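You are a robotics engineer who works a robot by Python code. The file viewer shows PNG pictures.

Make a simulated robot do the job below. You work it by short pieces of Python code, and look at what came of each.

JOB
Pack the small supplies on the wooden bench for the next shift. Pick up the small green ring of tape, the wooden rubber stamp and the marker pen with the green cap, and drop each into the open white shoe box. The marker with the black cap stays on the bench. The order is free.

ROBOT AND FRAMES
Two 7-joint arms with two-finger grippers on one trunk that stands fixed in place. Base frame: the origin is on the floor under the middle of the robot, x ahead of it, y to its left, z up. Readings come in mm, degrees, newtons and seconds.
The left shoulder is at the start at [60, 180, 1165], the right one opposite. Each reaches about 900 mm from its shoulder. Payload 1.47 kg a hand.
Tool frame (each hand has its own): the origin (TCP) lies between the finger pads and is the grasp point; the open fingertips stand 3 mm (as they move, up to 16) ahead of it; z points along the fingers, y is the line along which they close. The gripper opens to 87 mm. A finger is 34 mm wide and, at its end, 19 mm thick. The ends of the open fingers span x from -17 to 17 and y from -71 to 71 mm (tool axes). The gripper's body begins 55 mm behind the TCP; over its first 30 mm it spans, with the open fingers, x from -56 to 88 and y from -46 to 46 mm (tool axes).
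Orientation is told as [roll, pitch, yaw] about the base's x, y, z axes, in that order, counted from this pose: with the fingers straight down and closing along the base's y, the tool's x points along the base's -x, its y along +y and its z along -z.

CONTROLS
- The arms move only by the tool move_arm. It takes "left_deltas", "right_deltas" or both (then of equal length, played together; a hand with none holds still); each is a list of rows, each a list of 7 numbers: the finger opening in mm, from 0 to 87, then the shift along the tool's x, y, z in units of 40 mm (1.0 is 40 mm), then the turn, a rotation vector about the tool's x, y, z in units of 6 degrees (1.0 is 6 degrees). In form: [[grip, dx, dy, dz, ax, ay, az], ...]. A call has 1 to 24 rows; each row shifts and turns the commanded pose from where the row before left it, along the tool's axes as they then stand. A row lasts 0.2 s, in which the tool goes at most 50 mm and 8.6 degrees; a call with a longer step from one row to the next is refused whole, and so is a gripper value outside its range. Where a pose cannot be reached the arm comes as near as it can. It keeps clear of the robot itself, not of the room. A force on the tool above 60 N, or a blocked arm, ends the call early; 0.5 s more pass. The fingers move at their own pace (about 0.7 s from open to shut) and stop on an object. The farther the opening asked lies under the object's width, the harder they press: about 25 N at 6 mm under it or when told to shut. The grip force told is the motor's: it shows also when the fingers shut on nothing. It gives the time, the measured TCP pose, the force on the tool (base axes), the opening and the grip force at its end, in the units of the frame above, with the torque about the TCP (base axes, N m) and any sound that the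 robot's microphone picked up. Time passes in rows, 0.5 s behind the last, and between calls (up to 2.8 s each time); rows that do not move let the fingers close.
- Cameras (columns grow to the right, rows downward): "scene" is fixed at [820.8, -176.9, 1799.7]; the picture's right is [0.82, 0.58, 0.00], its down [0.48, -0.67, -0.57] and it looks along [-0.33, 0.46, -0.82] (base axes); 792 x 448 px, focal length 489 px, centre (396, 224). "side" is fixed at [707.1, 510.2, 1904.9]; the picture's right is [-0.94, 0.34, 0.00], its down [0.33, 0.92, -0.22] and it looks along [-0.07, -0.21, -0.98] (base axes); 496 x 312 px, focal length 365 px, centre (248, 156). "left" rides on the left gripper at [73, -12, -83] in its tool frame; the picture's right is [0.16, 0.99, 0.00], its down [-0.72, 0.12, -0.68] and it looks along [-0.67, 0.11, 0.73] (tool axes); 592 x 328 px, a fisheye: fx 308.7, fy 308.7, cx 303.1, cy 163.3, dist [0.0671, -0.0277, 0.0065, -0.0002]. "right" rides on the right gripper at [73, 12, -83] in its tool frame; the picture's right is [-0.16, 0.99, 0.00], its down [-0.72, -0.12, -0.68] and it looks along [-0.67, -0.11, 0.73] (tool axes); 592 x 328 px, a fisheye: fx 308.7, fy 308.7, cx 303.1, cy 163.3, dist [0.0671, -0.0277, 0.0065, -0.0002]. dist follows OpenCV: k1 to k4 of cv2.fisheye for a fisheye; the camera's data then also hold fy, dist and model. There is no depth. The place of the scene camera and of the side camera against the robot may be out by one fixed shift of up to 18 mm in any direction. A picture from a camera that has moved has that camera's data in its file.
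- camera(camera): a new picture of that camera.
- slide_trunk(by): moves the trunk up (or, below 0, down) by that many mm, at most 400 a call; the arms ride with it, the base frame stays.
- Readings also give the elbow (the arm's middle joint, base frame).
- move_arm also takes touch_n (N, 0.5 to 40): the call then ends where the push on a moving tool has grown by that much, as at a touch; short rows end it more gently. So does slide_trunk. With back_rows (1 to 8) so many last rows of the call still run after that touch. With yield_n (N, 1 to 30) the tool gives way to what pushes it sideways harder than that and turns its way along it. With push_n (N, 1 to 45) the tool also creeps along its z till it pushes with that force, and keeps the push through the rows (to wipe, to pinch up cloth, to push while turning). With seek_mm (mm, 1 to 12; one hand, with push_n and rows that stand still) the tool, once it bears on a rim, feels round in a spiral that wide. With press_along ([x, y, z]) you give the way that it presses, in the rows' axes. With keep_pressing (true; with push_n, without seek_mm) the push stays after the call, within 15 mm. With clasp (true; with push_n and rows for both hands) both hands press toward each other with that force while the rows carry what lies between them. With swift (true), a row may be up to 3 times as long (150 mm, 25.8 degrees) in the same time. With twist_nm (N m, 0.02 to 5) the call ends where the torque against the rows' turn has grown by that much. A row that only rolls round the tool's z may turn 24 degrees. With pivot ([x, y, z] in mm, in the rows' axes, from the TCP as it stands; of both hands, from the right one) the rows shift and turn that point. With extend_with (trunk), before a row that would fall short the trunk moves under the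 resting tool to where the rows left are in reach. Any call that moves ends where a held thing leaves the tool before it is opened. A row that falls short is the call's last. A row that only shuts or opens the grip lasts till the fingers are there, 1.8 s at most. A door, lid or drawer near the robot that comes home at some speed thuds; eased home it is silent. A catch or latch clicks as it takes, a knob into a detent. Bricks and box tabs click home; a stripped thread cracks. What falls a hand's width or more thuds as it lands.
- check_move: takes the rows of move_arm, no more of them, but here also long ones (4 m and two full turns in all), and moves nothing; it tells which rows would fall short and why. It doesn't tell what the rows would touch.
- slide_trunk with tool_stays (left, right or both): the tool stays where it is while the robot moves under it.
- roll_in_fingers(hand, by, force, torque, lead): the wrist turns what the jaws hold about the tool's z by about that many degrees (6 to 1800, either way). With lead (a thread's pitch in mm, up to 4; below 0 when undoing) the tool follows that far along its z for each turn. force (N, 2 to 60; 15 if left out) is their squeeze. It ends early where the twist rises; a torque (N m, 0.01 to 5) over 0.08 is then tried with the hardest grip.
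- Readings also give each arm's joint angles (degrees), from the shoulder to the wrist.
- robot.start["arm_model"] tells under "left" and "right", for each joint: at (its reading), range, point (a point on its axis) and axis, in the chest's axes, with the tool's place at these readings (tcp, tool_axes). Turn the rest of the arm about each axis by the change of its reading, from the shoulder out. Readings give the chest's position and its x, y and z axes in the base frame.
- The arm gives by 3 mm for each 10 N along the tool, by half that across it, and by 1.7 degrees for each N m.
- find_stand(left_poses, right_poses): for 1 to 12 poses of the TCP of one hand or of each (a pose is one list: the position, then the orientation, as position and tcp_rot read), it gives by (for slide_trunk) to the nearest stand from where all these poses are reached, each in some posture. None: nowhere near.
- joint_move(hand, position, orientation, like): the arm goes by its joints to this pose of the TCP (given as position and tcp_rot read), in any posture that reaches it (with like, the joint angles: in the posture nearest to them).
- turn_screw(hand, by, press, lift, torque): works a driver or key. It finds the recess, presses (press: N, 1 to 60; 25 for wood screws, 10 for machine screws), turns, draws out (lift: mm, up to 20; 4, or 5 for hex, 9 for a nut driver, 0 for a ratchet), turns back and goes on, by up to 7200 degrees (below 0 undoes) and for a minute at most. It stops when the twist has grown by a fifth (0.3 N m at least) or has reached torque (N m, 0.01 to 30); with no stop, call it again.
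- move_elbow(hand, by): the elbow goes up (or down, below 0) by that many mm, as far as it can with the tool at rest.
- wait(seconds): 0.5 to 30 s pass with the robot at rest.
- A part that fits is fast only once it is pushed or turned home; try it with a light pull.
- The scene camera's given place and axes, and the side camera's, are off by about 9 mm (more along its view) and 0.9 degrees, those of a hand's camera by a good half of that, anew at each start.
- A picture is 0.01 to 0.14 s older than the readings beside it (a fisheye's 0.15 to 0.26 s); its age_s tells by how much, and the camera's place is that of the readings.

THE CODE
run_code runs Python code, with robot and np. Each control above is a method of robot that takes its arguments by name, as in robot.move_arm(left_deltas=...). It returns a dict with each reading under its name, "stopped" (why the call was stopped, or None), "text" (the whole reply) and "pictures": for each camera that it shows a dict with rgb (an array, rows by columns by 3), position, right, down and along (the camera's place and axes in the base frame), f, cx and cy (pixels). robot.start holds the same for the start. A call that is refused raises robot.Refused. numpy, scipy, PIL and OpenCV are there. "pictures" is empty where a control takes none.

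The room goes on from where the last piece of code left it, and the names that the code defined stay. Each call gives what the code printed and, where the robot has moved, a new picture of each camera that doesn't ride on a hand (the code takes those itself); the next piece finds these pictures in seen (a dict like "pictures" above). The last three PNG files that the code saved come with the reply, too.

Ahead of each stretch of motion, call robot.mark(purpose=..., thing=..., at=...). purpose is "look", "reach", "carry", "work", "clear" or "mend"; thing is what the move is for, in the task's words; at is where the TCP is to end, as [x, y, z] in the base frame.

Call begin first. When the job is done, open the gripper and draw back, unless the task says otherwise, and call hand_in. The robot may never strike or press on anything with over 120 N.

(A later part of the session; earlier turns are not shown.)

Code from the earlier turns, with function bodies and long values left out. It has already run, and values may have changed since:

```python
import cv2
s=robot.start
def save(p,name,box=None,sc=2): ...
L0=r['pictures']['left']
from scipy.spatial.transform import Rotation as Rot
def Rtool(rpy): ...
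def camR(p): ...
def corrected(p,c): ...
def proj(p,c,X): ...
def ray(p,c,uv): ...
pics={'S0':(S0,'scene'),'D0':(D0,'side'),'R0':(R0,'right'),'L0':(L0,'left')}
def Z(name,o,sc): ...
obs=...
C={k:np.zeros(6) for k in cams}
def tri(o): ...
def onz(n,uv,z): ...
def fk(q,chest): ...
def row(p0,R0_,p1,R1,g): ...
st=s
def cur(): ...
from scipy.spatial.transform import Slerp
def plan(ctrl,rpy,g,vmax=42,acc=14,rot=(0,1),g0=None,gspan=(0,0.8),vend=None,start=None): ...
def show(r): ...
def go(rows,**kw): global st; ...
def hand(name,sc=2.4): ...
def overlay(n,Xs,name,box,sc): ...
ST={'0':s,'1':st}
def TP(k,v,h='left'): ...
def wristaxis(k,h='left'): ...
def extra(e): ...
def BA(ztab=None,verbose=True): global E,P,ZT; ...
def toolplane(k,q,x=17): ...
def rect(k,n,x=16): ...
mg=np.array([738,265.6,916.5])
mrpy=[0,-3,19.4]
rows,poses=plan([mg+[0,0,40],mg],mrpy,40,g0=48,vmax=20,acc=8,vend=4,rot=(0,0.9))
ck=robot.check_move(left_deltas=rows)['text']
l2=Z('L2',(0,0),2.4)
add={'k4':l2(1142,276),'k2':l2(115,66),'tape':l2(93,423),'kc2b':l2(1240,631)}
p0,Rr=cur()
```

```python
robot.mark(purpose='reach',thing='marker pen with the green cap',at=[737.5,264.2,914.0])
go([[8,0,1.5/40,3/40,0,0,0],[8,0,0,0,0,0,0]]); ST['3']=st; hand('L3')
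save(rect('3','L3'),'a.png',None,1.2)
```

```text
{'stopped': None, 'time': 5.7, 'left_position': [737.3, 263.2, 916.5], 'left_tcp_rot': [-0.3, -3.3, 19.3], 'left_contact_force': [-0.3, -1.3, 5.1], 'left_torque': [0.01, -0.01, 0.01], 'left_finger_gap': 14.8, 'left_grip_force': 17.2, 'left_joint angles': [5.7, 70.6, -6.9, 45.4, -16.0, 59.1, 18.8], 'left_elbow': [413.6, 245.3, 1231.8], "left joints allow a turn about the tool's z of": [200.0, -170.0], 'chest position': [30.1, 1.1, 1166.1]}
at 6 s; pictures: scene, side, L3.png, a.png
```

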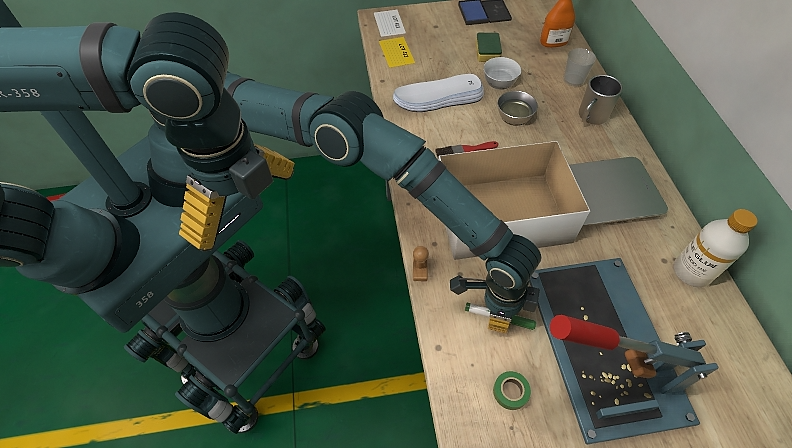

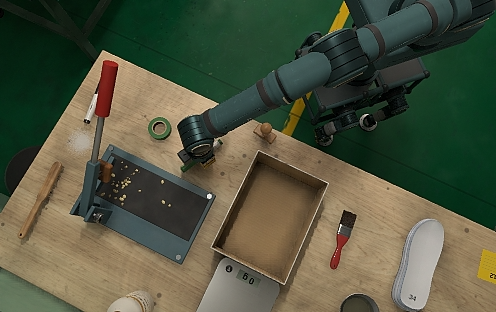

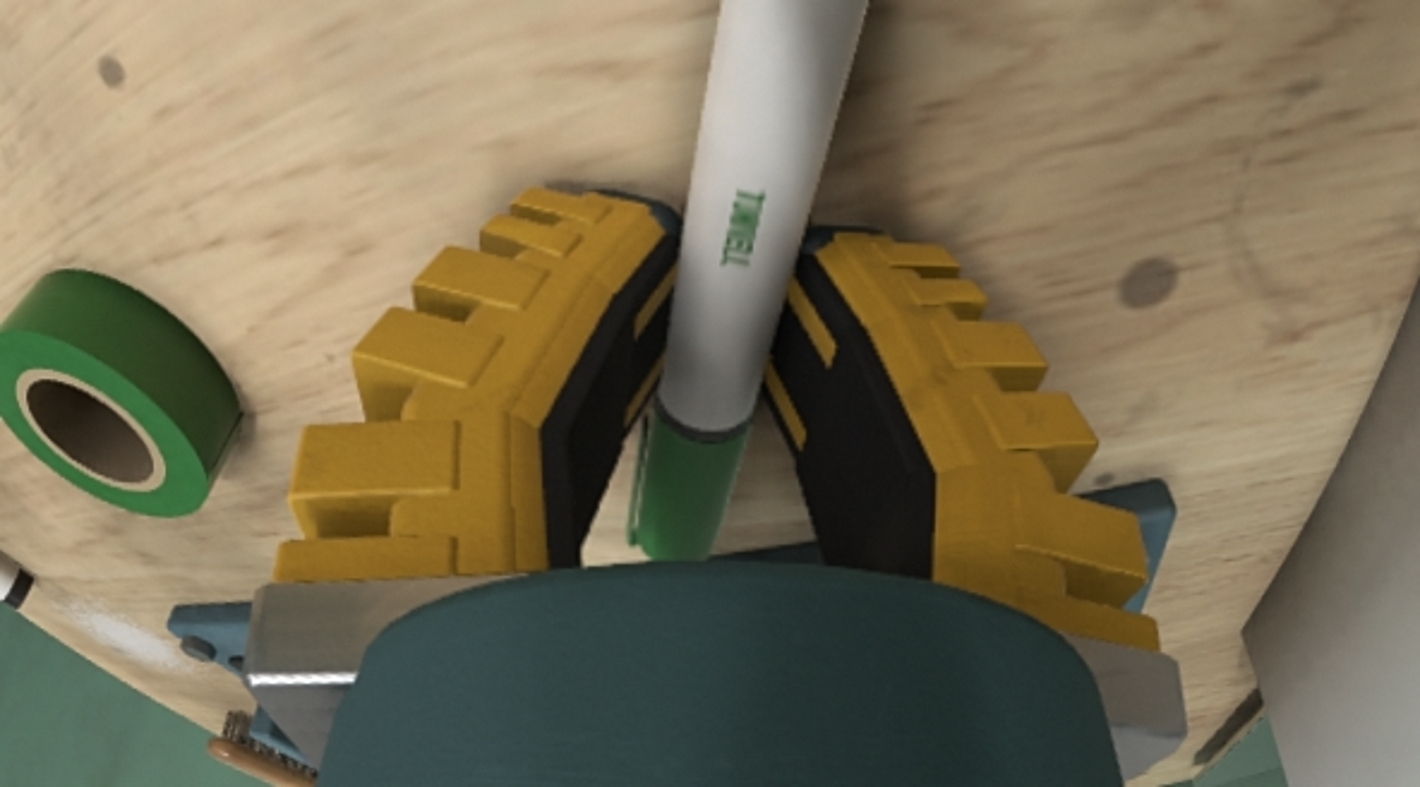

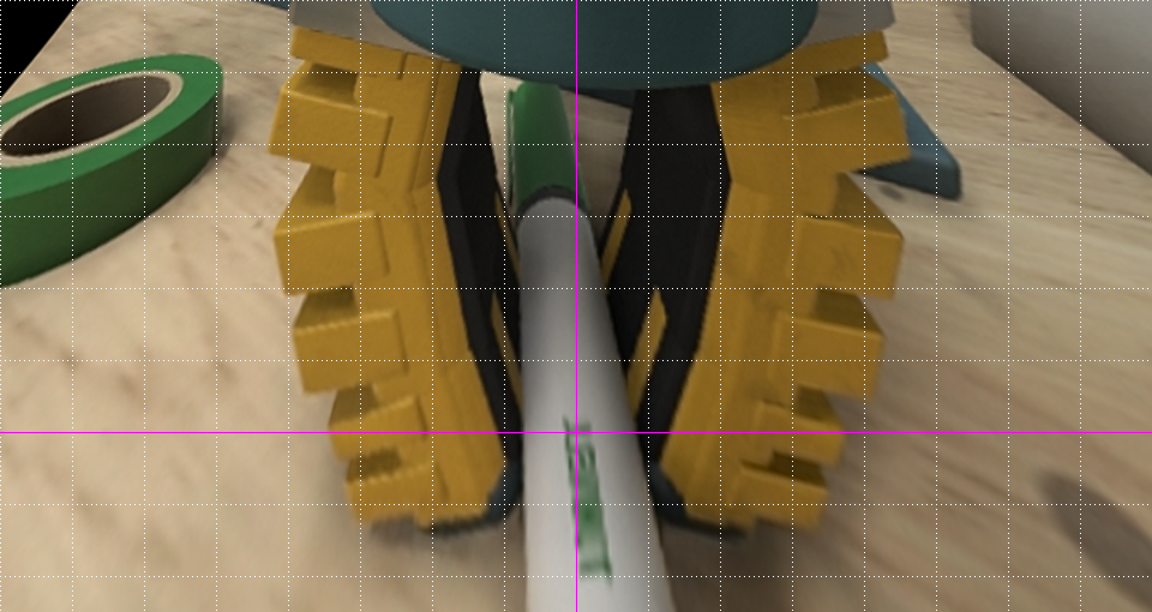

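```python
BC=np.mean([P[k] for k in('c1','c2','c3','c4')],axis=0); BU=(P['c2']+P['c3']-P['c1']-P['c4'])[:2]; HU=np.linalg.norm(BU)/4; BU/=np.linalg.norm(BU); BV=np.array([-BU[1],BU[0]]); HV=((P['c4']+P['c3']-P['c1']-P['c2'])[:2]@BV)/4
print(BC,BU,HU,HV)
def inbox(u,v,z): return np.r_[BC[:2]+u*BU+v*BV,z]
def grid(xr,yr,zr,d=6): return np.array(np.meshgrid(*[np.linspace(a,b,max(2,int((b-a)/d)+1)) for a,b in(xr,yr,zr)])).reshape(3,-1).T
def handpts(g):
    w=np.interp(g,[0,15,41,49,87],[44,45,50,52,79])
    return np.vstack([grid((-17,17),(-w,w),(-55,15)),grid((-57,46),(-46,46),(-125,-55)),grid((40,102),(-35,10),(-135,-62)),grid((-45,45),(-45,45),(-240,-125),10)])
def seg(X,a,b): 
    t=np.clip((X-a)@(b-a)/((b-a)@(b-a)),0,1); return np.linalg.norm(X-a-t[:,None]*(b-a),axis=1)
def clear(poses,held=None,stamp=True,start=None):
    out={'box':[],'lever':[],'stamp':[]}; pp,RR=start if start is not None else cur()
    for p,R,g in poses:
        H=handpts(g); H=H if held is None else np.vstack([H,held])
        X=np.vstack([H@R.T+p,H@((R+RR)/2).T+(p+pp)/2]); pp,RR=p,R
        u=np.abs((X[:,:2]-BC[:2])@BU)-HU; v=np.abs((X[:,:2]-BC[:2])@BV)-HV
        d2=np.abs(np.hypot(np.maximum(u,0),np.maximum(v,0))+np.minimum(np.maximum(u,v),0))
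        out['box'].append(int(np.hypot(d2,np.maximum(X[:,2]-1016,0)).min()))
        out['lever'].append(int(seg(X,P['lever'],P['lever']+3*(P['lever2']-P['lever'])).min()-15))
        if stamp: out['stamp'].append(int(seg(X,P['stampknob'],P['stampknob']-[0,0,60]).min()-16))
    for k in out: print(k,out[k])
    return min(min(v) for v in out.values() if v)
def plan2(way,rpy,g,r=70,vmax=42,acc=10,vend=8,rot=(0,1),g0=None,gspan=(0,0.8),start=None):
    """polyline with rounded corners"""
    p0,Ra=start if start is not None else cur(); Rb=Rtool(rpy) if rpy is not None else Ra
    W=[p0]+[np.array(w,float) for w in way]; B=[W[0]]; t=np.linspace(0,1,80)[:,None]; rs=np.broadcast_to(r,max(len(W)-2,1))
    for i in range(1,len(W)-1):
        a=W[i-1]-W[i];b=W[i+1]-W[i];la=np.linalg.norm(a);lb=np.linalg.norm(b)
        A=W[i]+a/la*min(rs[i-1],la*(1 if i==1 else .5)); Cc=W[i]+b/lb*min(rs[i-1],lb*(1 if i==len(W)-2 else .5))
        B+=list((1-t)**2*A+2*t*(1-t)*W[i]+t*t*Cc)
    B=np.array(B+[W[-1]]); L=np.r_[0,np.cumsum(np.linalg.norm(np.diff(B,axis=0),axis=1)+1e-9)]
    sl=Slerp([0,1],Rot.from_matrix([Ra,Rb])); sm=lambda u,a,b:(lambda w:w*w*(3-2*w))(np.clip((u-a)/(b-a),0,1))
    for N in range(1,25):
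        k=np.arange(N); v=np.minimum(np.minimum((k+0.7)*acc,(N-k-0.4)*vend),vmax)
        if v.sum()<L[-1] and N<24: continue
        u=np.cumsum(v)/v.sum(); rows=[];poses=[];pp,RR=p0,Ra
        for ui in u:
            p=np.array([np.interp(ui*L[-1],L,B[:,j]) for j in range(3)]); R=sl(sm(ui,*rot)).as_matrix()
            gi=g if g0 is None else g0+(g-g0)*np.clip((ui-gspan[0])/(gspan[1]-gspan[0]),0,1)
            rows.append(row(pp,RR,p,R,gi)); poses.append((p,R,gi)); pp,RR=p,R
        if max(np.linalg.norm(r_[4:]) for r_ in rows)*6<7.8: break
    return rows,poses
tgt=inbox(0,-28,927); p0,_=cur()
rows,poses=plan2([np.r_[p0[:2]+[-6,6],1070],np.r_[tgt[:2],1070],tgt],[0,-3.3,45],8,r=[100,70],rot=(0.12,0.68))
c=clear(poses,grid((-68,68),(-10,10),(-2,20)))
ck=robot.check_move(left_deltas=rows)['text']; print(len(rows),ck,tgt)
if c>=10 and 'every row is in reach' in ck:
    robot.mark(purpose='carry',thing='marker pen with the green cap',at=list(map(float,tgt)))
    go(rows); ST['4']=st; hand('L4')
```

```text
[ 622.06035541  482.12655083 1014.5569911 ] [0.70658062 0.70763255] 128.92966159176947 93.81246563777873
box [77, 77, 76, 76, 74, 54, 39, 31, 29, 23, 12, 20, 19, 19, 19, 19]
lever [106, 103, 101, 102, 110, 127, 160, 200, 240, 277, 302, 312, 314, 314, 314, 314]
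stamp [70, 72, 79, 95, 99, 104, 109, 115, 123, 133, 139, 120, 106, 98, 95, 94]
16 every row is in reach [641.87406673 462.34229335 927.        ]
{'stopped': 'stopped in row 8 (left hand): the held thing left the tool; the commanded pose is now the measured one', 'time': 7.9, 'left_position': [696.9, 343.0, 1067.5], 'left_tcp_rot': [0.0, -2.9, 35.3], 'left_contact_force': [0.5, 0.1, 1.0], 'left_torque': [-0.04, 0.0, -0.01], 'left_finger_gap': 13.9, 'left_grip_force': 5.7, 'left_joint angles': [5.6, 51.5, -10.7, 54.8, -13.4, 67.8, 27.4], 'left_elbow': [367.0, 281.2, 1337.1], "left joints allow a turn about the tool's z of": [210.0, -160.0], 'chest position': [30.4, 1.4, 1166.1]}
heard: thud
stopped in row 8 (left hand): the held thing left the tool; the commanded pose is now the measured one
at 8 s; pictures: scene, side, L4.png
```

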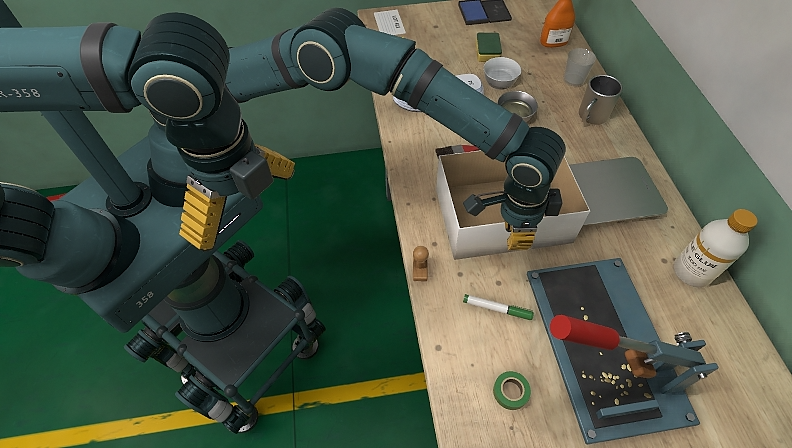

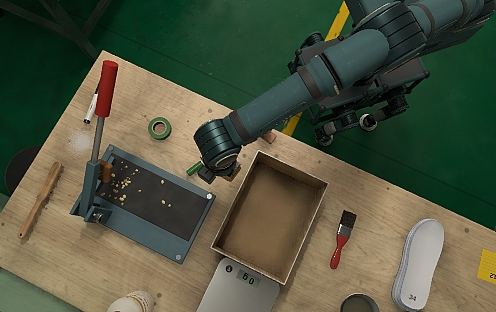

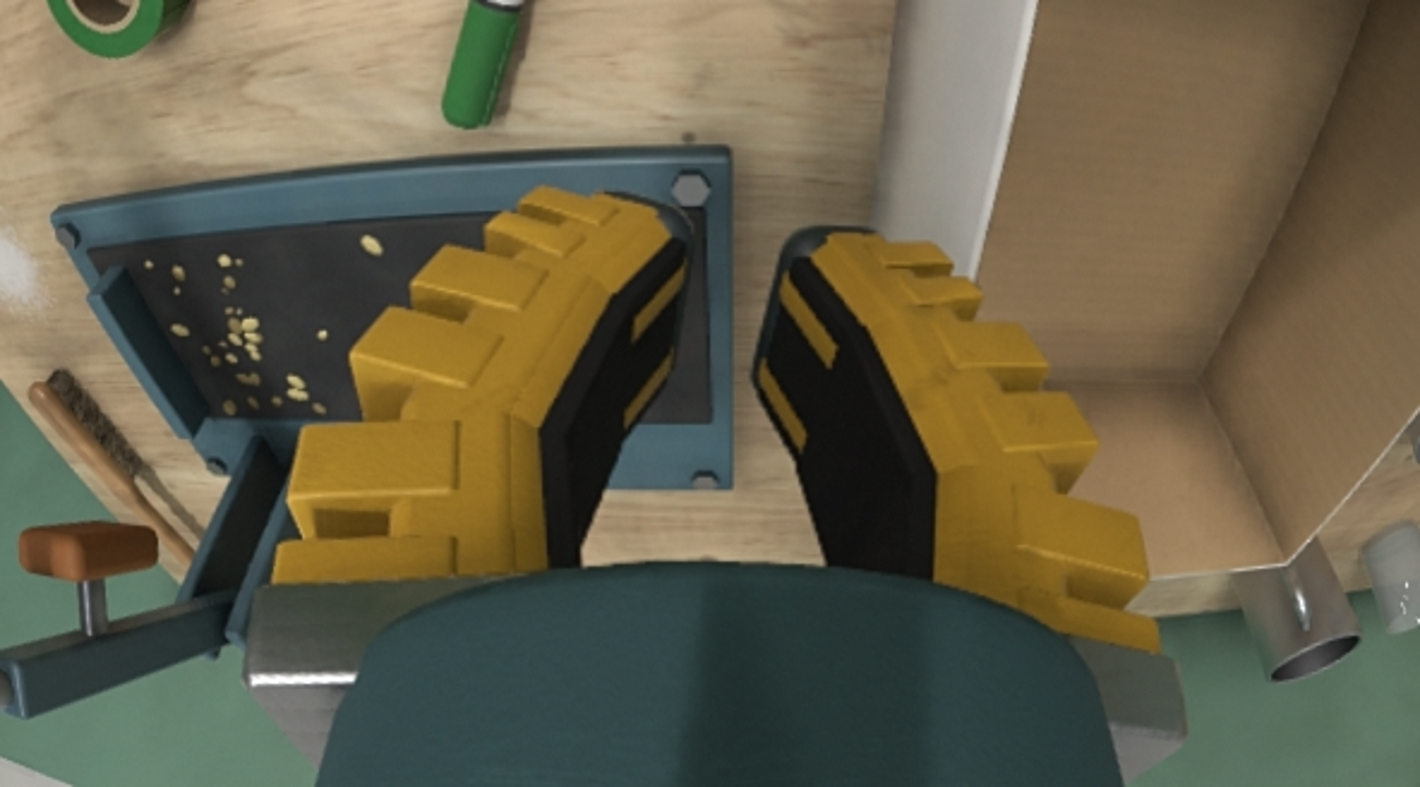

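```python
r=robot.camera(camera='scene'); print(r['text']); S4=r['pictures']['scene']; pics['S4']=(S4,'scene'); pics['D4']=(seen['side'],'side')
save(S4,'b.png',(450,270,560,345),10)
def rectz(k,n,x=16,sc=14):
    ys=np.arange(-40,40,1/sc); zs=np.arange(-10,22,1/sc); Y,Zz=np.meshgrid(ys,zs)
    p=np.array(ST[k]['left_position']);R=Rtool(ST[k]['left_tcp_rot'])
    X=np.c_[np.full(Y.size,x),Y.ravel(),Zz.ravel()]@R.T+p
    uv=(proj(pics[n][0],C['left'],X)-0.5).astype(np.float32).reshape(*Y.shape,2)
    im=cv2.remap(pics[n][0]['rgb'],uv[...,0],uv[...,1],cv2.INTER_CUBIC)
    im=(255*(im/255.)**0.7).astype(np.uint8)
    im[::5*sc,::6]=255; im[::6,::5*sc]=255; im[10*sc]=(255,0,255); im[:,40*sc]=(255,0,255); return im
save(np.vstack([rectz('2','L2'),rectz('3','L3'),rectz('4','L4')]),'a.png',None,1)
for k in '01234':
    p=np.array(ST[k]['left_position']);R=Rtool(ST[k]['left_tcp_rot']); print(k,(R.T@(pics['L'+k][0]['position']-p)).round(1),(R.T@pics['L'+k][0]['along']).round(3))
```

```text
taken
0 [ 74.1 -12.2 -83.7] [-0.671  0.107  0.733]
1 [ 72.5 -12.7 -82.5] [-0.672  0.106  0.733]
2 [ 72.  -12.  -83.2] [-0.672  0.108  0.732]
3 [ 72.3 -11.5 -81.6] [-0.671  0.108  0.734]
4 [ 73.1 -10.8 -82.4] [-0.671  0.108  0.734]
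at 8 s; pictures: b.png, a.png
```

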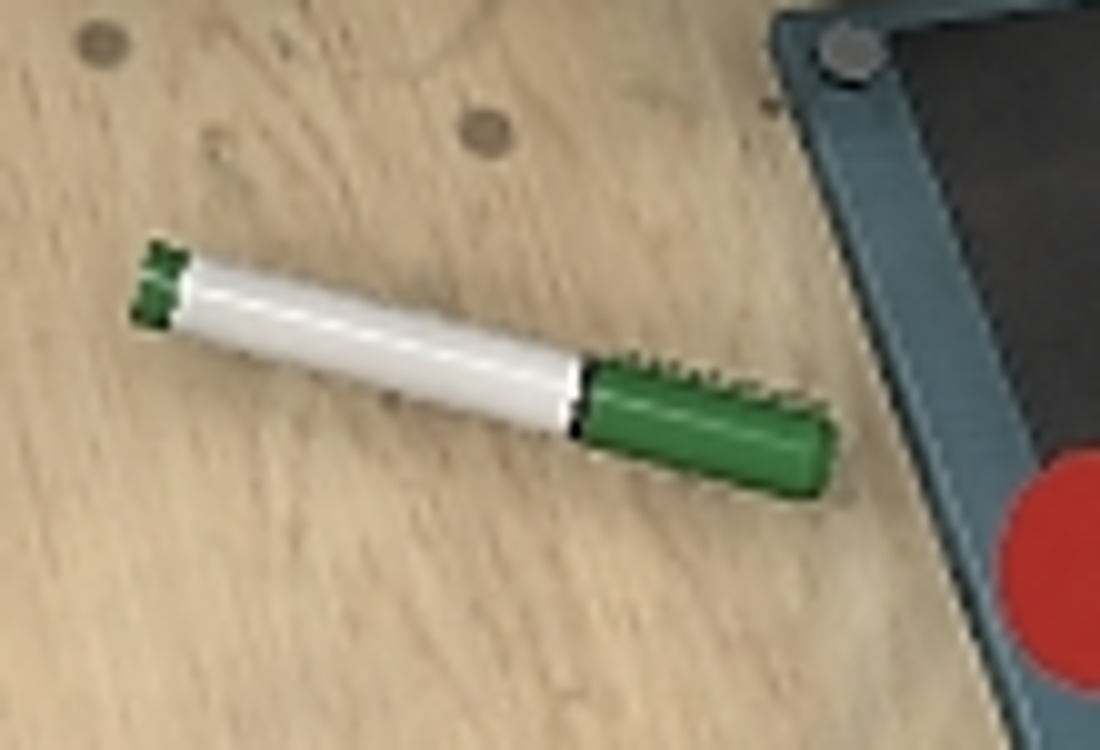

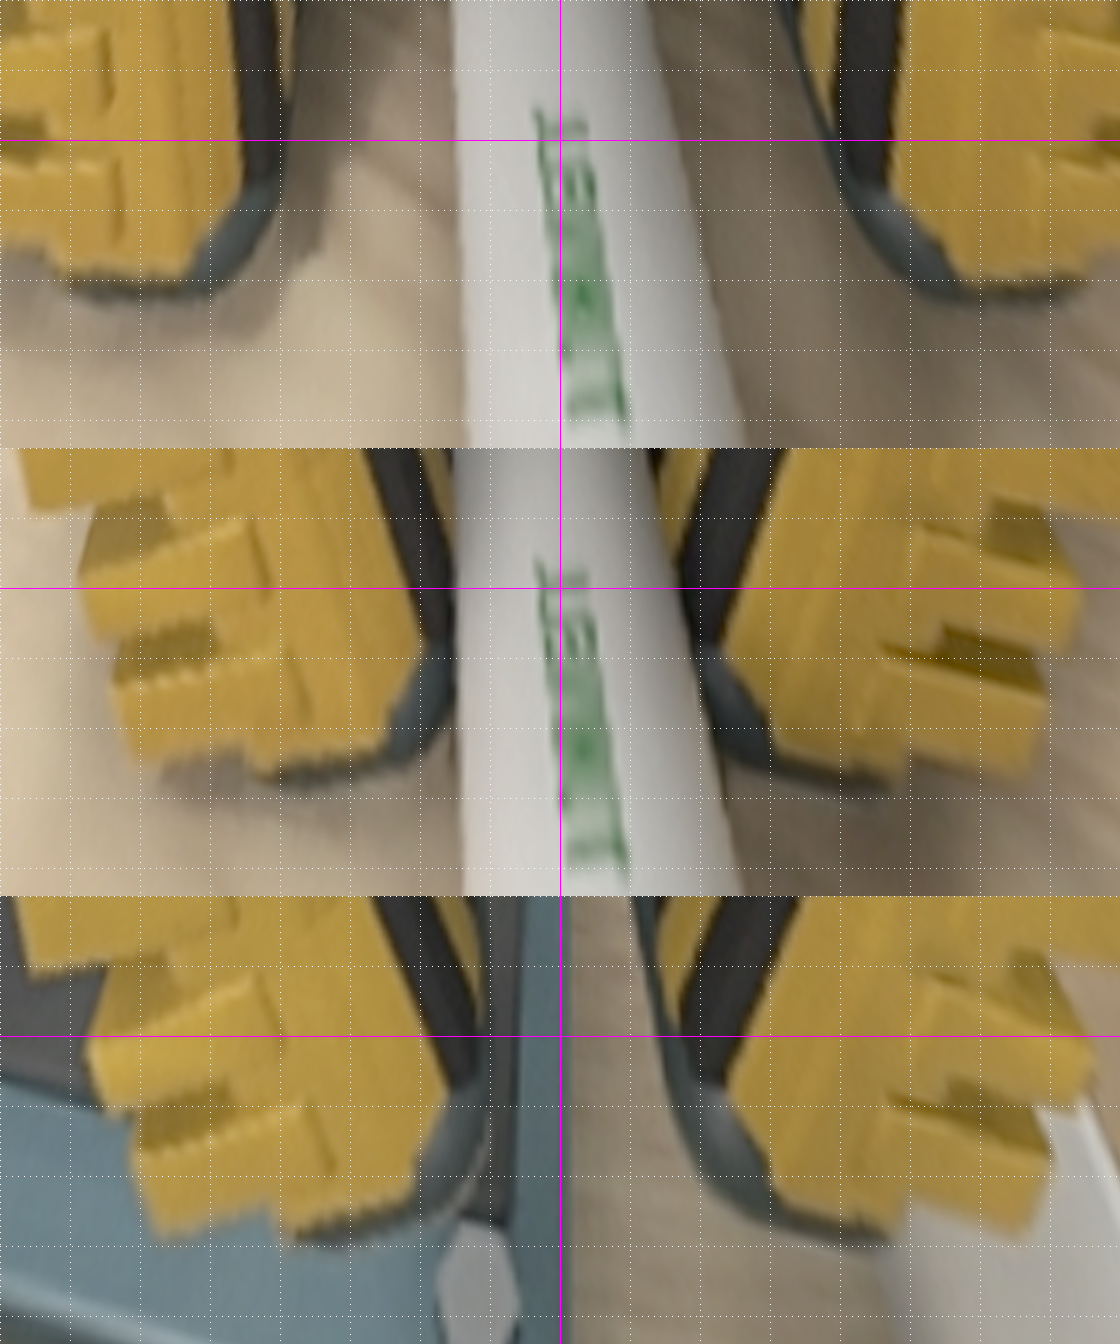

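```python
s4=Z('S4',(450,270),10); l4=Z('L4',(0,0),2.4)
a=onz(*s4(143,283),909); b=onz(*s4(832,462),909); j=onz(*s4(580,400),909)
print(a,j,b,[onz(*q,909).round(1) for q in(l4(497,2),l4(466,110))])
print('check',onz(*l4(691,189),P['bolt1'][2])-P['bolt1'])
yaw=float(np.degrees(np.arctan2(*(b-a)[[1,0]]))); mg=(a+b)/2; print(yaw,mg,np.linalg.norm(b-a))
mg=np.r_[mg[:2]-(b-a)[:2]/np.linalg.norm(b-a)*1.5,921]
rows,poses=plan([np.r_[mg[:2],1040],np.r_[mg[:2],990],mg],[0,0,yaw],34,vmax=35,acc=12,vend=6,rot=(0,0.7))
c=clear(poses); ck=robot.check_move(left_deltas=rows)['text']; print(len(rows),ck)
if c>=10 and 'every row is in reach' in ck:
    robot.mark(purpose='mend',thing='marker pen with the green cap',at=[float(mg[0]),float(mg[1]),913.0])
    go(rows); ST['5']=st; hand('L5'); p0,Rr=cur(); dy=float((Rr.T@(mg-p0))[1]); print('dy',dy)
    if st['stopped'] is None and abs(dy)<4:
        go([[34,0,0,2/40,0,0,0]]*8,touch_n=7); ST['6']=st; hand('L6')
        save(rectz('6','L6'),'a.png',None,1); p0,Rr=cur(); print(Rr.T@(pics['L6'][0]['position']-p0))
```

```text
[663.15793243 255.02609059 909.        ] [744.71173024 283.31734315 909.        ] [790.04410194 300.23935511 909.        ] [array([743.4, 284.3, 909. ]), array([783.5, 298.6, 909. ])]
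check [-1.93715446 -0.46475185  0.        ]
19.6124748562339 [726.60101719 277.63272285 909.        ] 134.7009253929253
box [35, 35, 40, 54, 65, 62, 62, 62, 62, 62]
lever [175, 160, 137, 122, 112, 110, 110, 111, 113, 115]
stamp [155, 148, 136, 118, 98, 82, 71, 65, 62, 61]
10 every row is in reach
{'stopped': None, 'time': 10.4, 'left_position': [726.8, 278.0, 922.0], 'left_tcp_rot': [0.1, 0.2, 19.6], 'left_contact_force': [-0.6, 0.7, -0.6], 'left_torque': [0.02, 0.01, -0.01], 'left_finger_gap': 36.5, 'left_grip_force': 4.8, 'left_joint angles': [6.6, 69.7, -7.4, 45.3, -14.5, 62.8, 17.0], 'left_elbow': [408.8, 253.2, 1234.9], "left joints allow a turn about the tool's z of": [200.0, -170.0], 'chest position': [30.7, 1.2, 1166.1]}
dy -0.28132959492843024
{'stopped': "stopped in row 6 (left hand): the force on the tool changed by as much as was asked; the commanded pose now lies on the row's line, as far along as the tool got", 'time': 12.2, 'left_position': [726.3, 276.4, 917.0], 'left_tcp_rot': [0.1, 0.2, 19.6], 'left_contact_force': [-1.3, -0.4, 3.4], 'left_torque': [-0.03, -0.02, 0.0], 'left_finger_gap': 26.4, 'left_grip_force': 5.4, 'left_joint angles': [6.8, 70.3, -7.4, 44.9, -14.5, 62.6, 16.9], 'left_elbow': [414.1, 252.4, 1231.5], "left joints allow a turn about the tool's z of": [200.0, -170.0], 'chest position': [30.3, 0.9, 1166.1]}
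stopped in row 6 (left hand): the force on the tool changed by as much as was asked; the commanded pose now lies on the row's line, as far along as the tool got
[ 73.39799892  -9.91414242 -82.36172372]
at 12 s; pictures: scene, side, L5.png, L6.png, a.png
```

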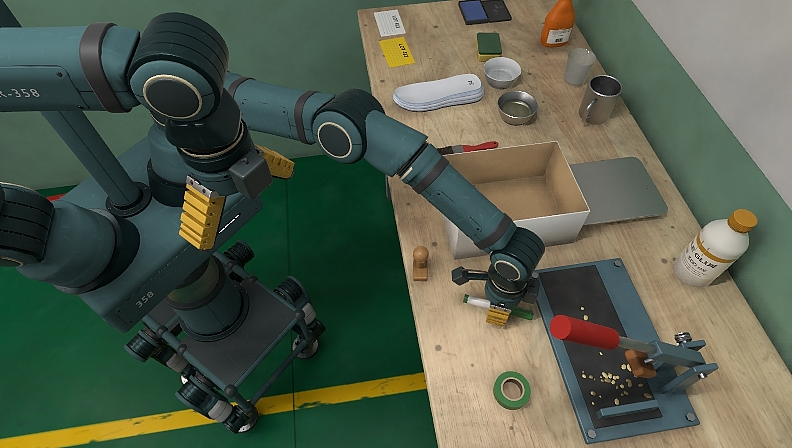

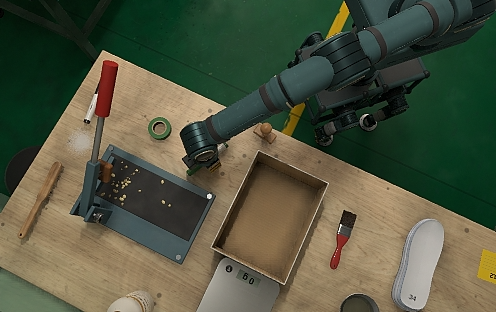

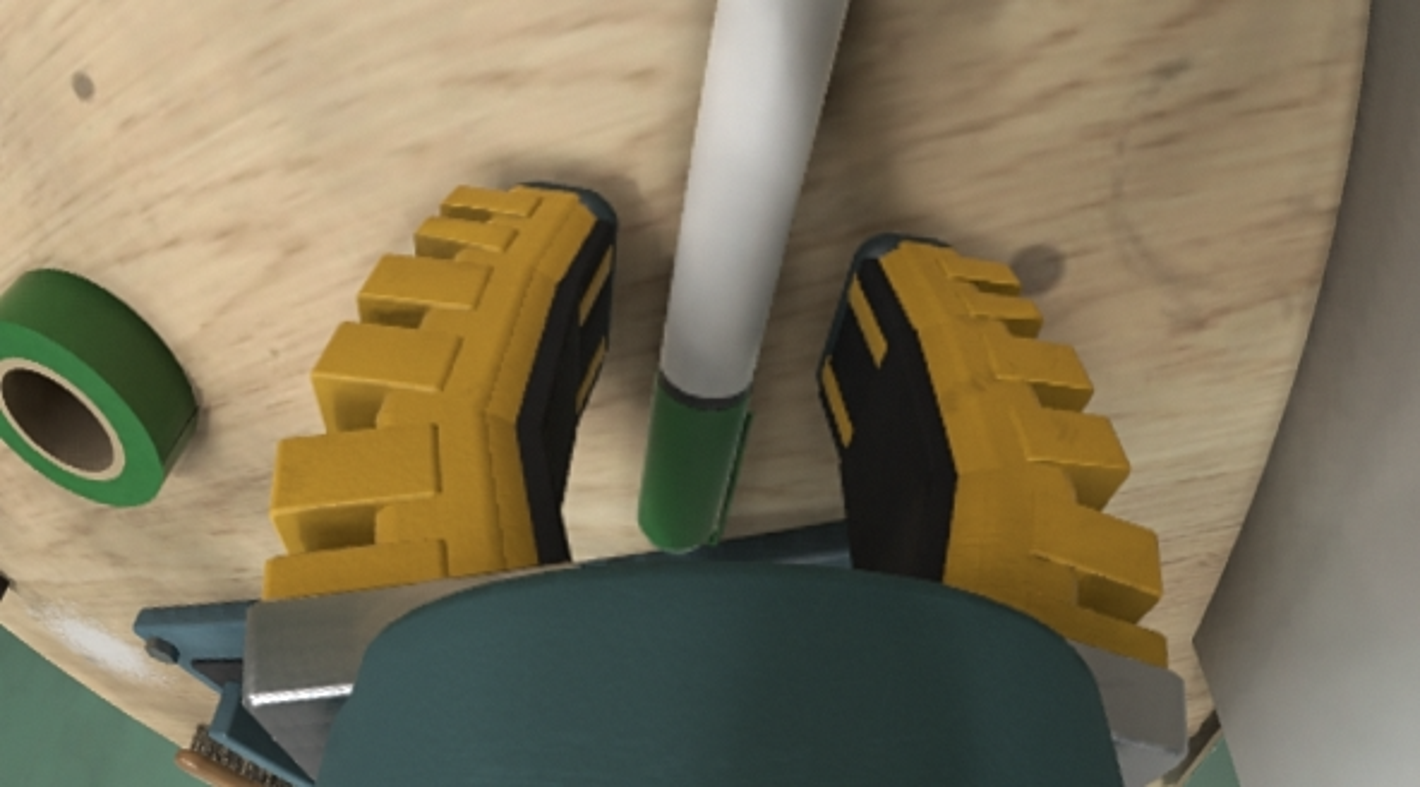

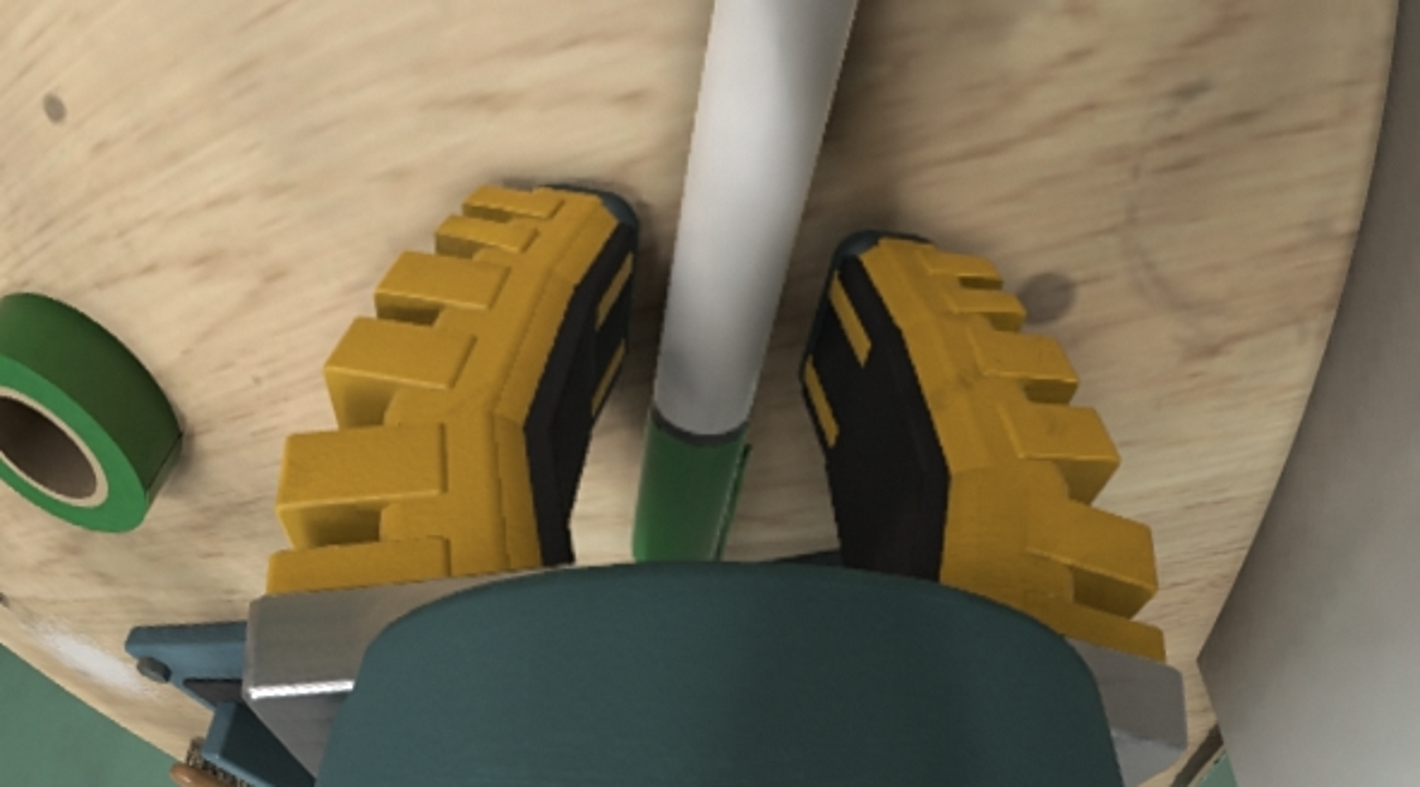

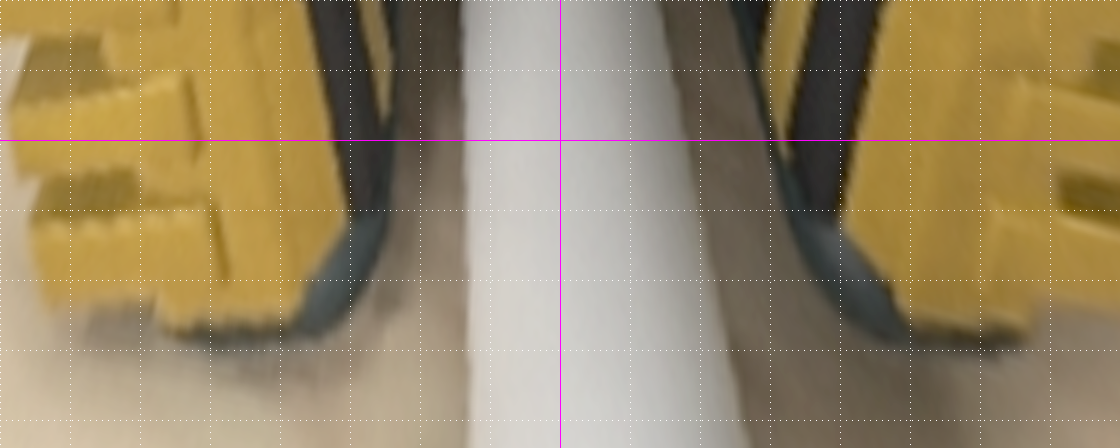

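```python
def toolcam(n):
    p=dict(pics[n][0]); p['position']=np.array([73,-12,-83.]); R=Rtool(s['left_tcp_rot']).T@camR(L0)
    p['right'],p['down'],p['along']=R.T; return p
def rectz(n,x=16,sc=14):
    ys=np.arange(-40,40,1/sc); zs=np.arange(-10,22,1/sc); Y,Zz=np.meshgrid(ys,zs)
    X=np.c_[np.full(Y.size,x),Y.ravel(),Zz.ravel()]
    uv=(proj(toolcam(n),C['left'],X)-0.5).astype(np.float32).reshape(*Y.shape,2)
    im=cv2.remap(pics[n][0]['rgb'],uv[...,0],uv[...,1],cv2.INTER_CUBIC)
    im=(255*(im/255.)**0.7).astype(np.uint8)
    im[::5*sc,::6]=255; im[::6,::5*sc]=255; im[10*sc]=(255,0,255); im[:,40*sc]=(255,0,255); return im
def joinrow(n):
    im=pics[n][0]['rgb'].astype(float); pr=im[140:215,289:299,0].mean(1); d=-np.diff(cv2.GaussianBlur(pr[:,None],(1,5),0.8)[:,0]); i=int(np.clip(d.argmax(),2,len(d)-3))
    w=np.maximum(d[i-2:i+3],0); return round(140+float((w*np.arange(i-2,i+3)).sum()/w.sum()),2), round(float(d[i]),1)
robot.mark(purpose='mend',thing='marker pen with the green cap',at=[726.3,277.0,915.0])
go([[14,0,0,2.5/40,0,0,0],[14,0,0,0,0,0,0],[14,0,0,0,0,0,0],[14,0,0,0,0,0,0]]); ST['7']=st; hand('L7')
print([(n,joinrow(n)) for n in('L2','L3','L5','L6','L7')])
save(np.vstack([rectz('L3'),rectz('L6'),rectz('L7')]),'a.png',None,1)
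```

```text
{'stopped': None, 'time': 13.5, 'left_position': [725.5, 277.6, 915.7], 'left_tcp_rot': [-0.1, -0.1, 19.6], 'left_contact_force': [-0.4, 0.7, 4.5], 'left_mean force': [-0.65, 0.36, 4.59], 'left_torque': [-0.06, 0.04, 0.01], 'left_finger_gap': 16.8, 'left_grip_force': 9.0, 'left_joint angles': [6.7, 70.3, -7.5, 45.1, -14.5, 62.3, 17.1], 'left_elbow': [412.4, 253.4, 1231.9], "left joints allow a turn about the tool's z of": [200.0, -170.0], 'chest position': [30.2, 1.1, 1166.1]}
[('L2', (175.24, 22.5)), ('L3', (178.34, 21.6)), ('L5', (164.7, 27.5)), ('L6', (180.05, 29.3)), ('L7', (181.19, 22.6))]
at 14 s; pictures: scene, side, L7.png, a.png
```

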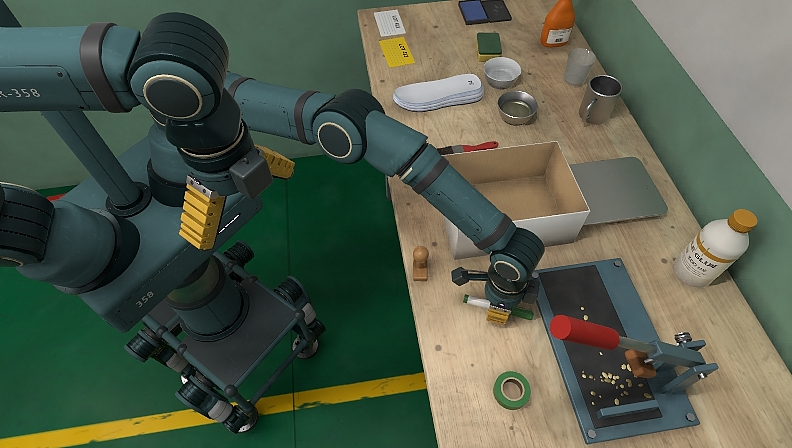

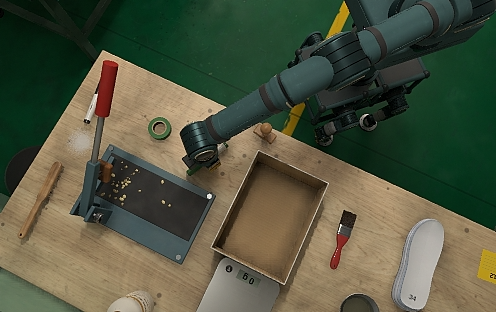

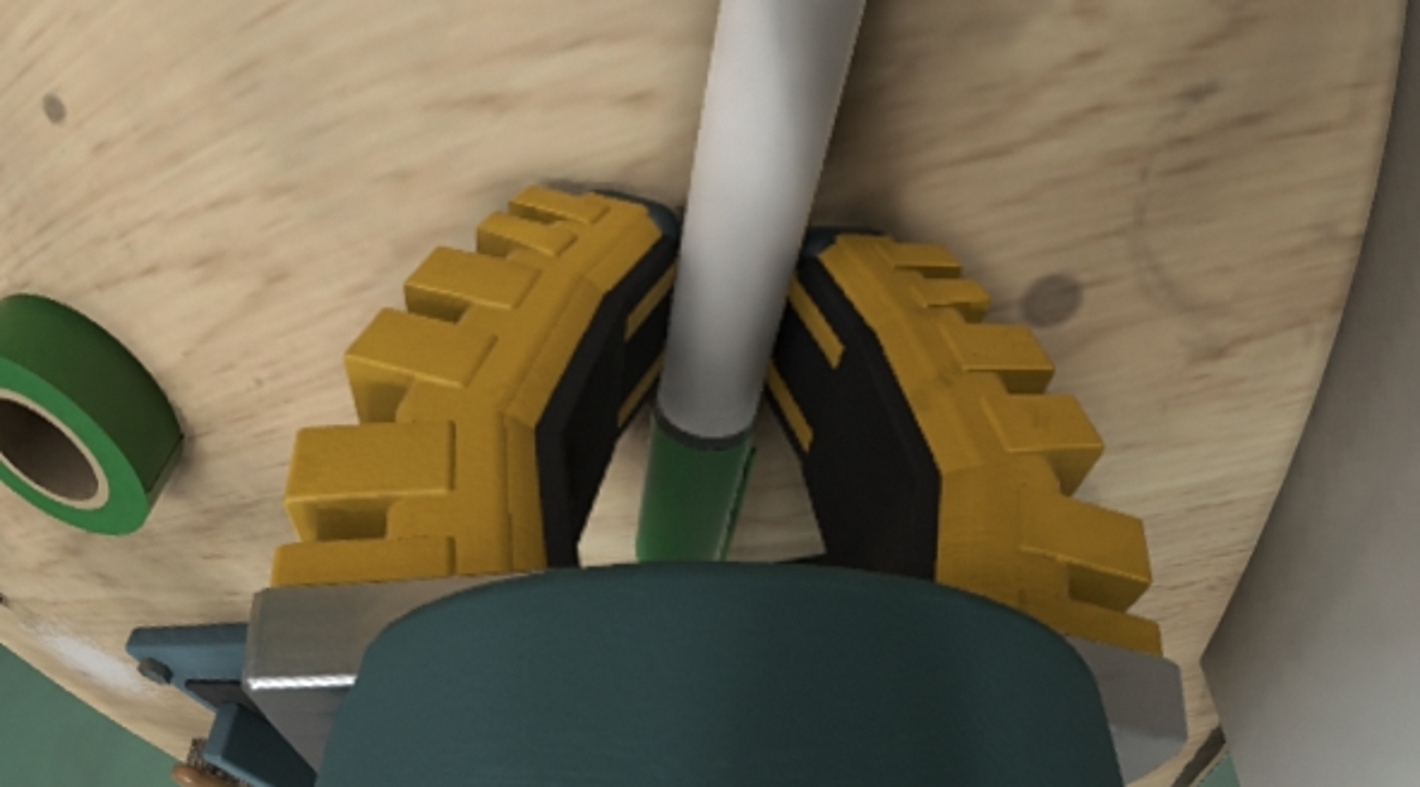

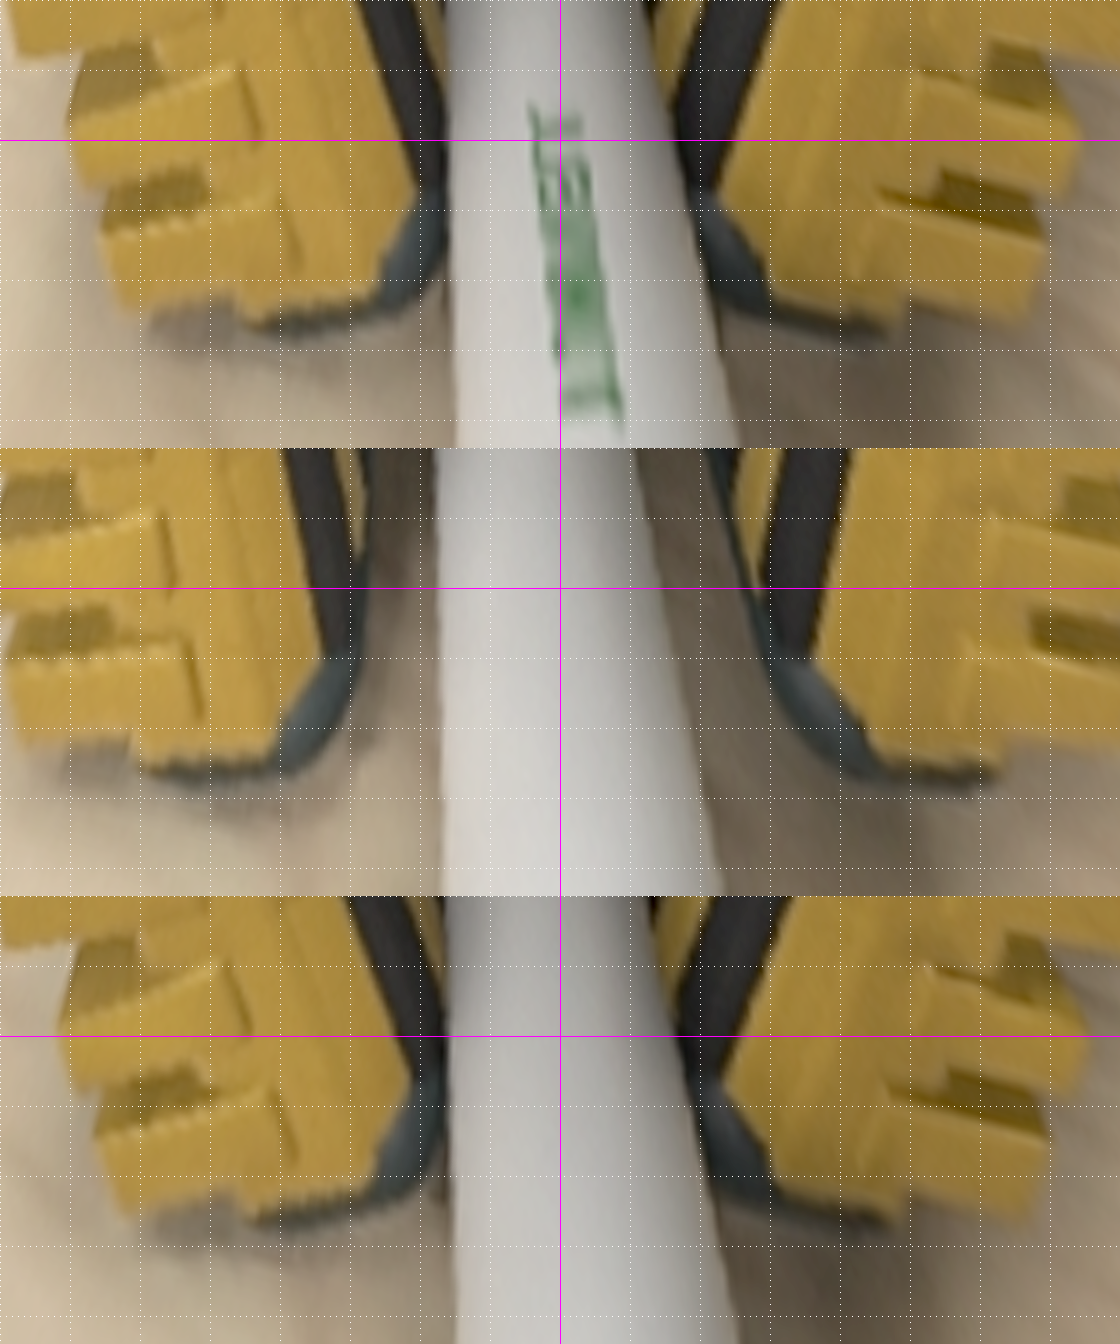

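```python
tgt=inbox(0,-27,927); p0,Rr=cur()
def carry_m(start=None):
    p0=(start or cur())[0]
    return plan2([np.r_[p0[:2]+[-8,6],1070],np.r_[tgt[:2],1070],tgt],[0,0,45],14,r=[95,70],rot=(0.1,0.66),vmax=45,acc=12,vend=9,start=start)
s_=(p0+[0,0,14],Rr); rows,poses=carry_m(s_); c=clear(poses,grid((-68,68),(-10,10),(-2,20)),start=s_)
lift=[[14,0,0,-7/40,0,0,0],[14,0,0,-9/40,0,0,0]]
ck=robot.check_move(left_deltas=lift+rows)['text']; print(len(rows),ck)
if c>=10 and 'every row is in reach' in ck:
    robot.mark(purpose='carry',thing='marker pen with the green cap',at=list(map(float,tgt)))
    go(lift); hand('L8'); j0=joinrow('L7')[0]; j1,q=joinrow('L8'); print('join',j0,j1,q)
    ok=st['stopped'] is None and q>12 and -3<j0-j1<0.7
    if not ok and st['stopped'] is None and q>12 and abs(j0-j1)<4:
        st=robot.wait(seconds=0.5); show(st); hand('L8b'); j2,q=joinrow('L8b'); print('join',j2,q); ok=q>12 and j1-j2<0.6
    if ok:
        rows,poses=carry_m(); go(rows); ST['9']=st; hand('L9'); print(joinrow('L9'))
```

```text
box [61, 60, 60, 59, 41, 34, 33, 31, 16, 18, 21, 20, 20, 20]
lever [113, 112, 113, 120, 138, 174, 218, 261, 295, 312, 315, 315, 315, 315]
stamp [65, 71, 85, 87, 96, 107, 117, 128, 138, 132, 114, 104, 100, 99]
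14 every row is in reach
{'stopped': None, 'time': 14.4, 'left_position': [725.1, 276.7, 929.2], 'left_tcp_rot': [-0.1, 0.0, 19.6], 'left_contact_force': [0.0, -0.3, -0.4], 'left_torque': [0.02, -0.02, -0.01], 'left_finger_gap': 15.8, 'left_grip_force': 8.2, 'left_joint angles': [6.3, 68.6, -7.5, 46.2, -14.5, 62.9, 17.1], 'left_elbow': [412.5, 252.9, 1239.8], "left joints allow a turn about the tool's z of": [200.0, -170.0], 'chest position': [30.8, 1.3, 1166.1]}
join 181.19 180.19 23.5
{'stopped': None, 'time': 14.9, 'left_position': [725.1, 276.6, 929.1], 'left_tcp_rot': [-0.1, 0.0, 19.6], 'left_contact_force': [-0.2, 0.0, -0.3], 'left_mean force': [-0.02, 0.27, -0.37], 'left_torque': [0.01, 0.0, 0.0], 'left_finger_gap': 15.8, 'left_grip_force': 8.1, 'left_joint angles': [6.3, 68.7, -7.5, 46.1, -14.5, 63.0, 17.1], 'left_elbow': [412.5, 252.9, 1239.8], 'chest position': [30.7, 1.2, 1166.1]}
join 180.19 23.7
{'stopped': None, 'time': 18.0, 'left_position': [642.2, 463.4, 925.7], 'left_tcp_rot': [0.2, 0.3, 44.9], 'left_contact_force': [-0.2, -0.1, -0.7], 'left_torque': [0.0, -0.04, -0.01], 'left_finger_gap': 15.8, 'left_grip_force': 7.8, 'left_joint angles': [20.0, 58.2, -12.7, 57.6, -8.8, 56.6, 23.2], 'left_elbow': [365.6, 348.1, 1275.6], "left joints allow a turn about the tool's z of": [210.0, -170.0], 'chest position': [30.7, 1.2, 1166.1]}
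(180.21, 18.8)
at 18 s; pictures: scene, side, L8.png, L8b.png, L9.png
```

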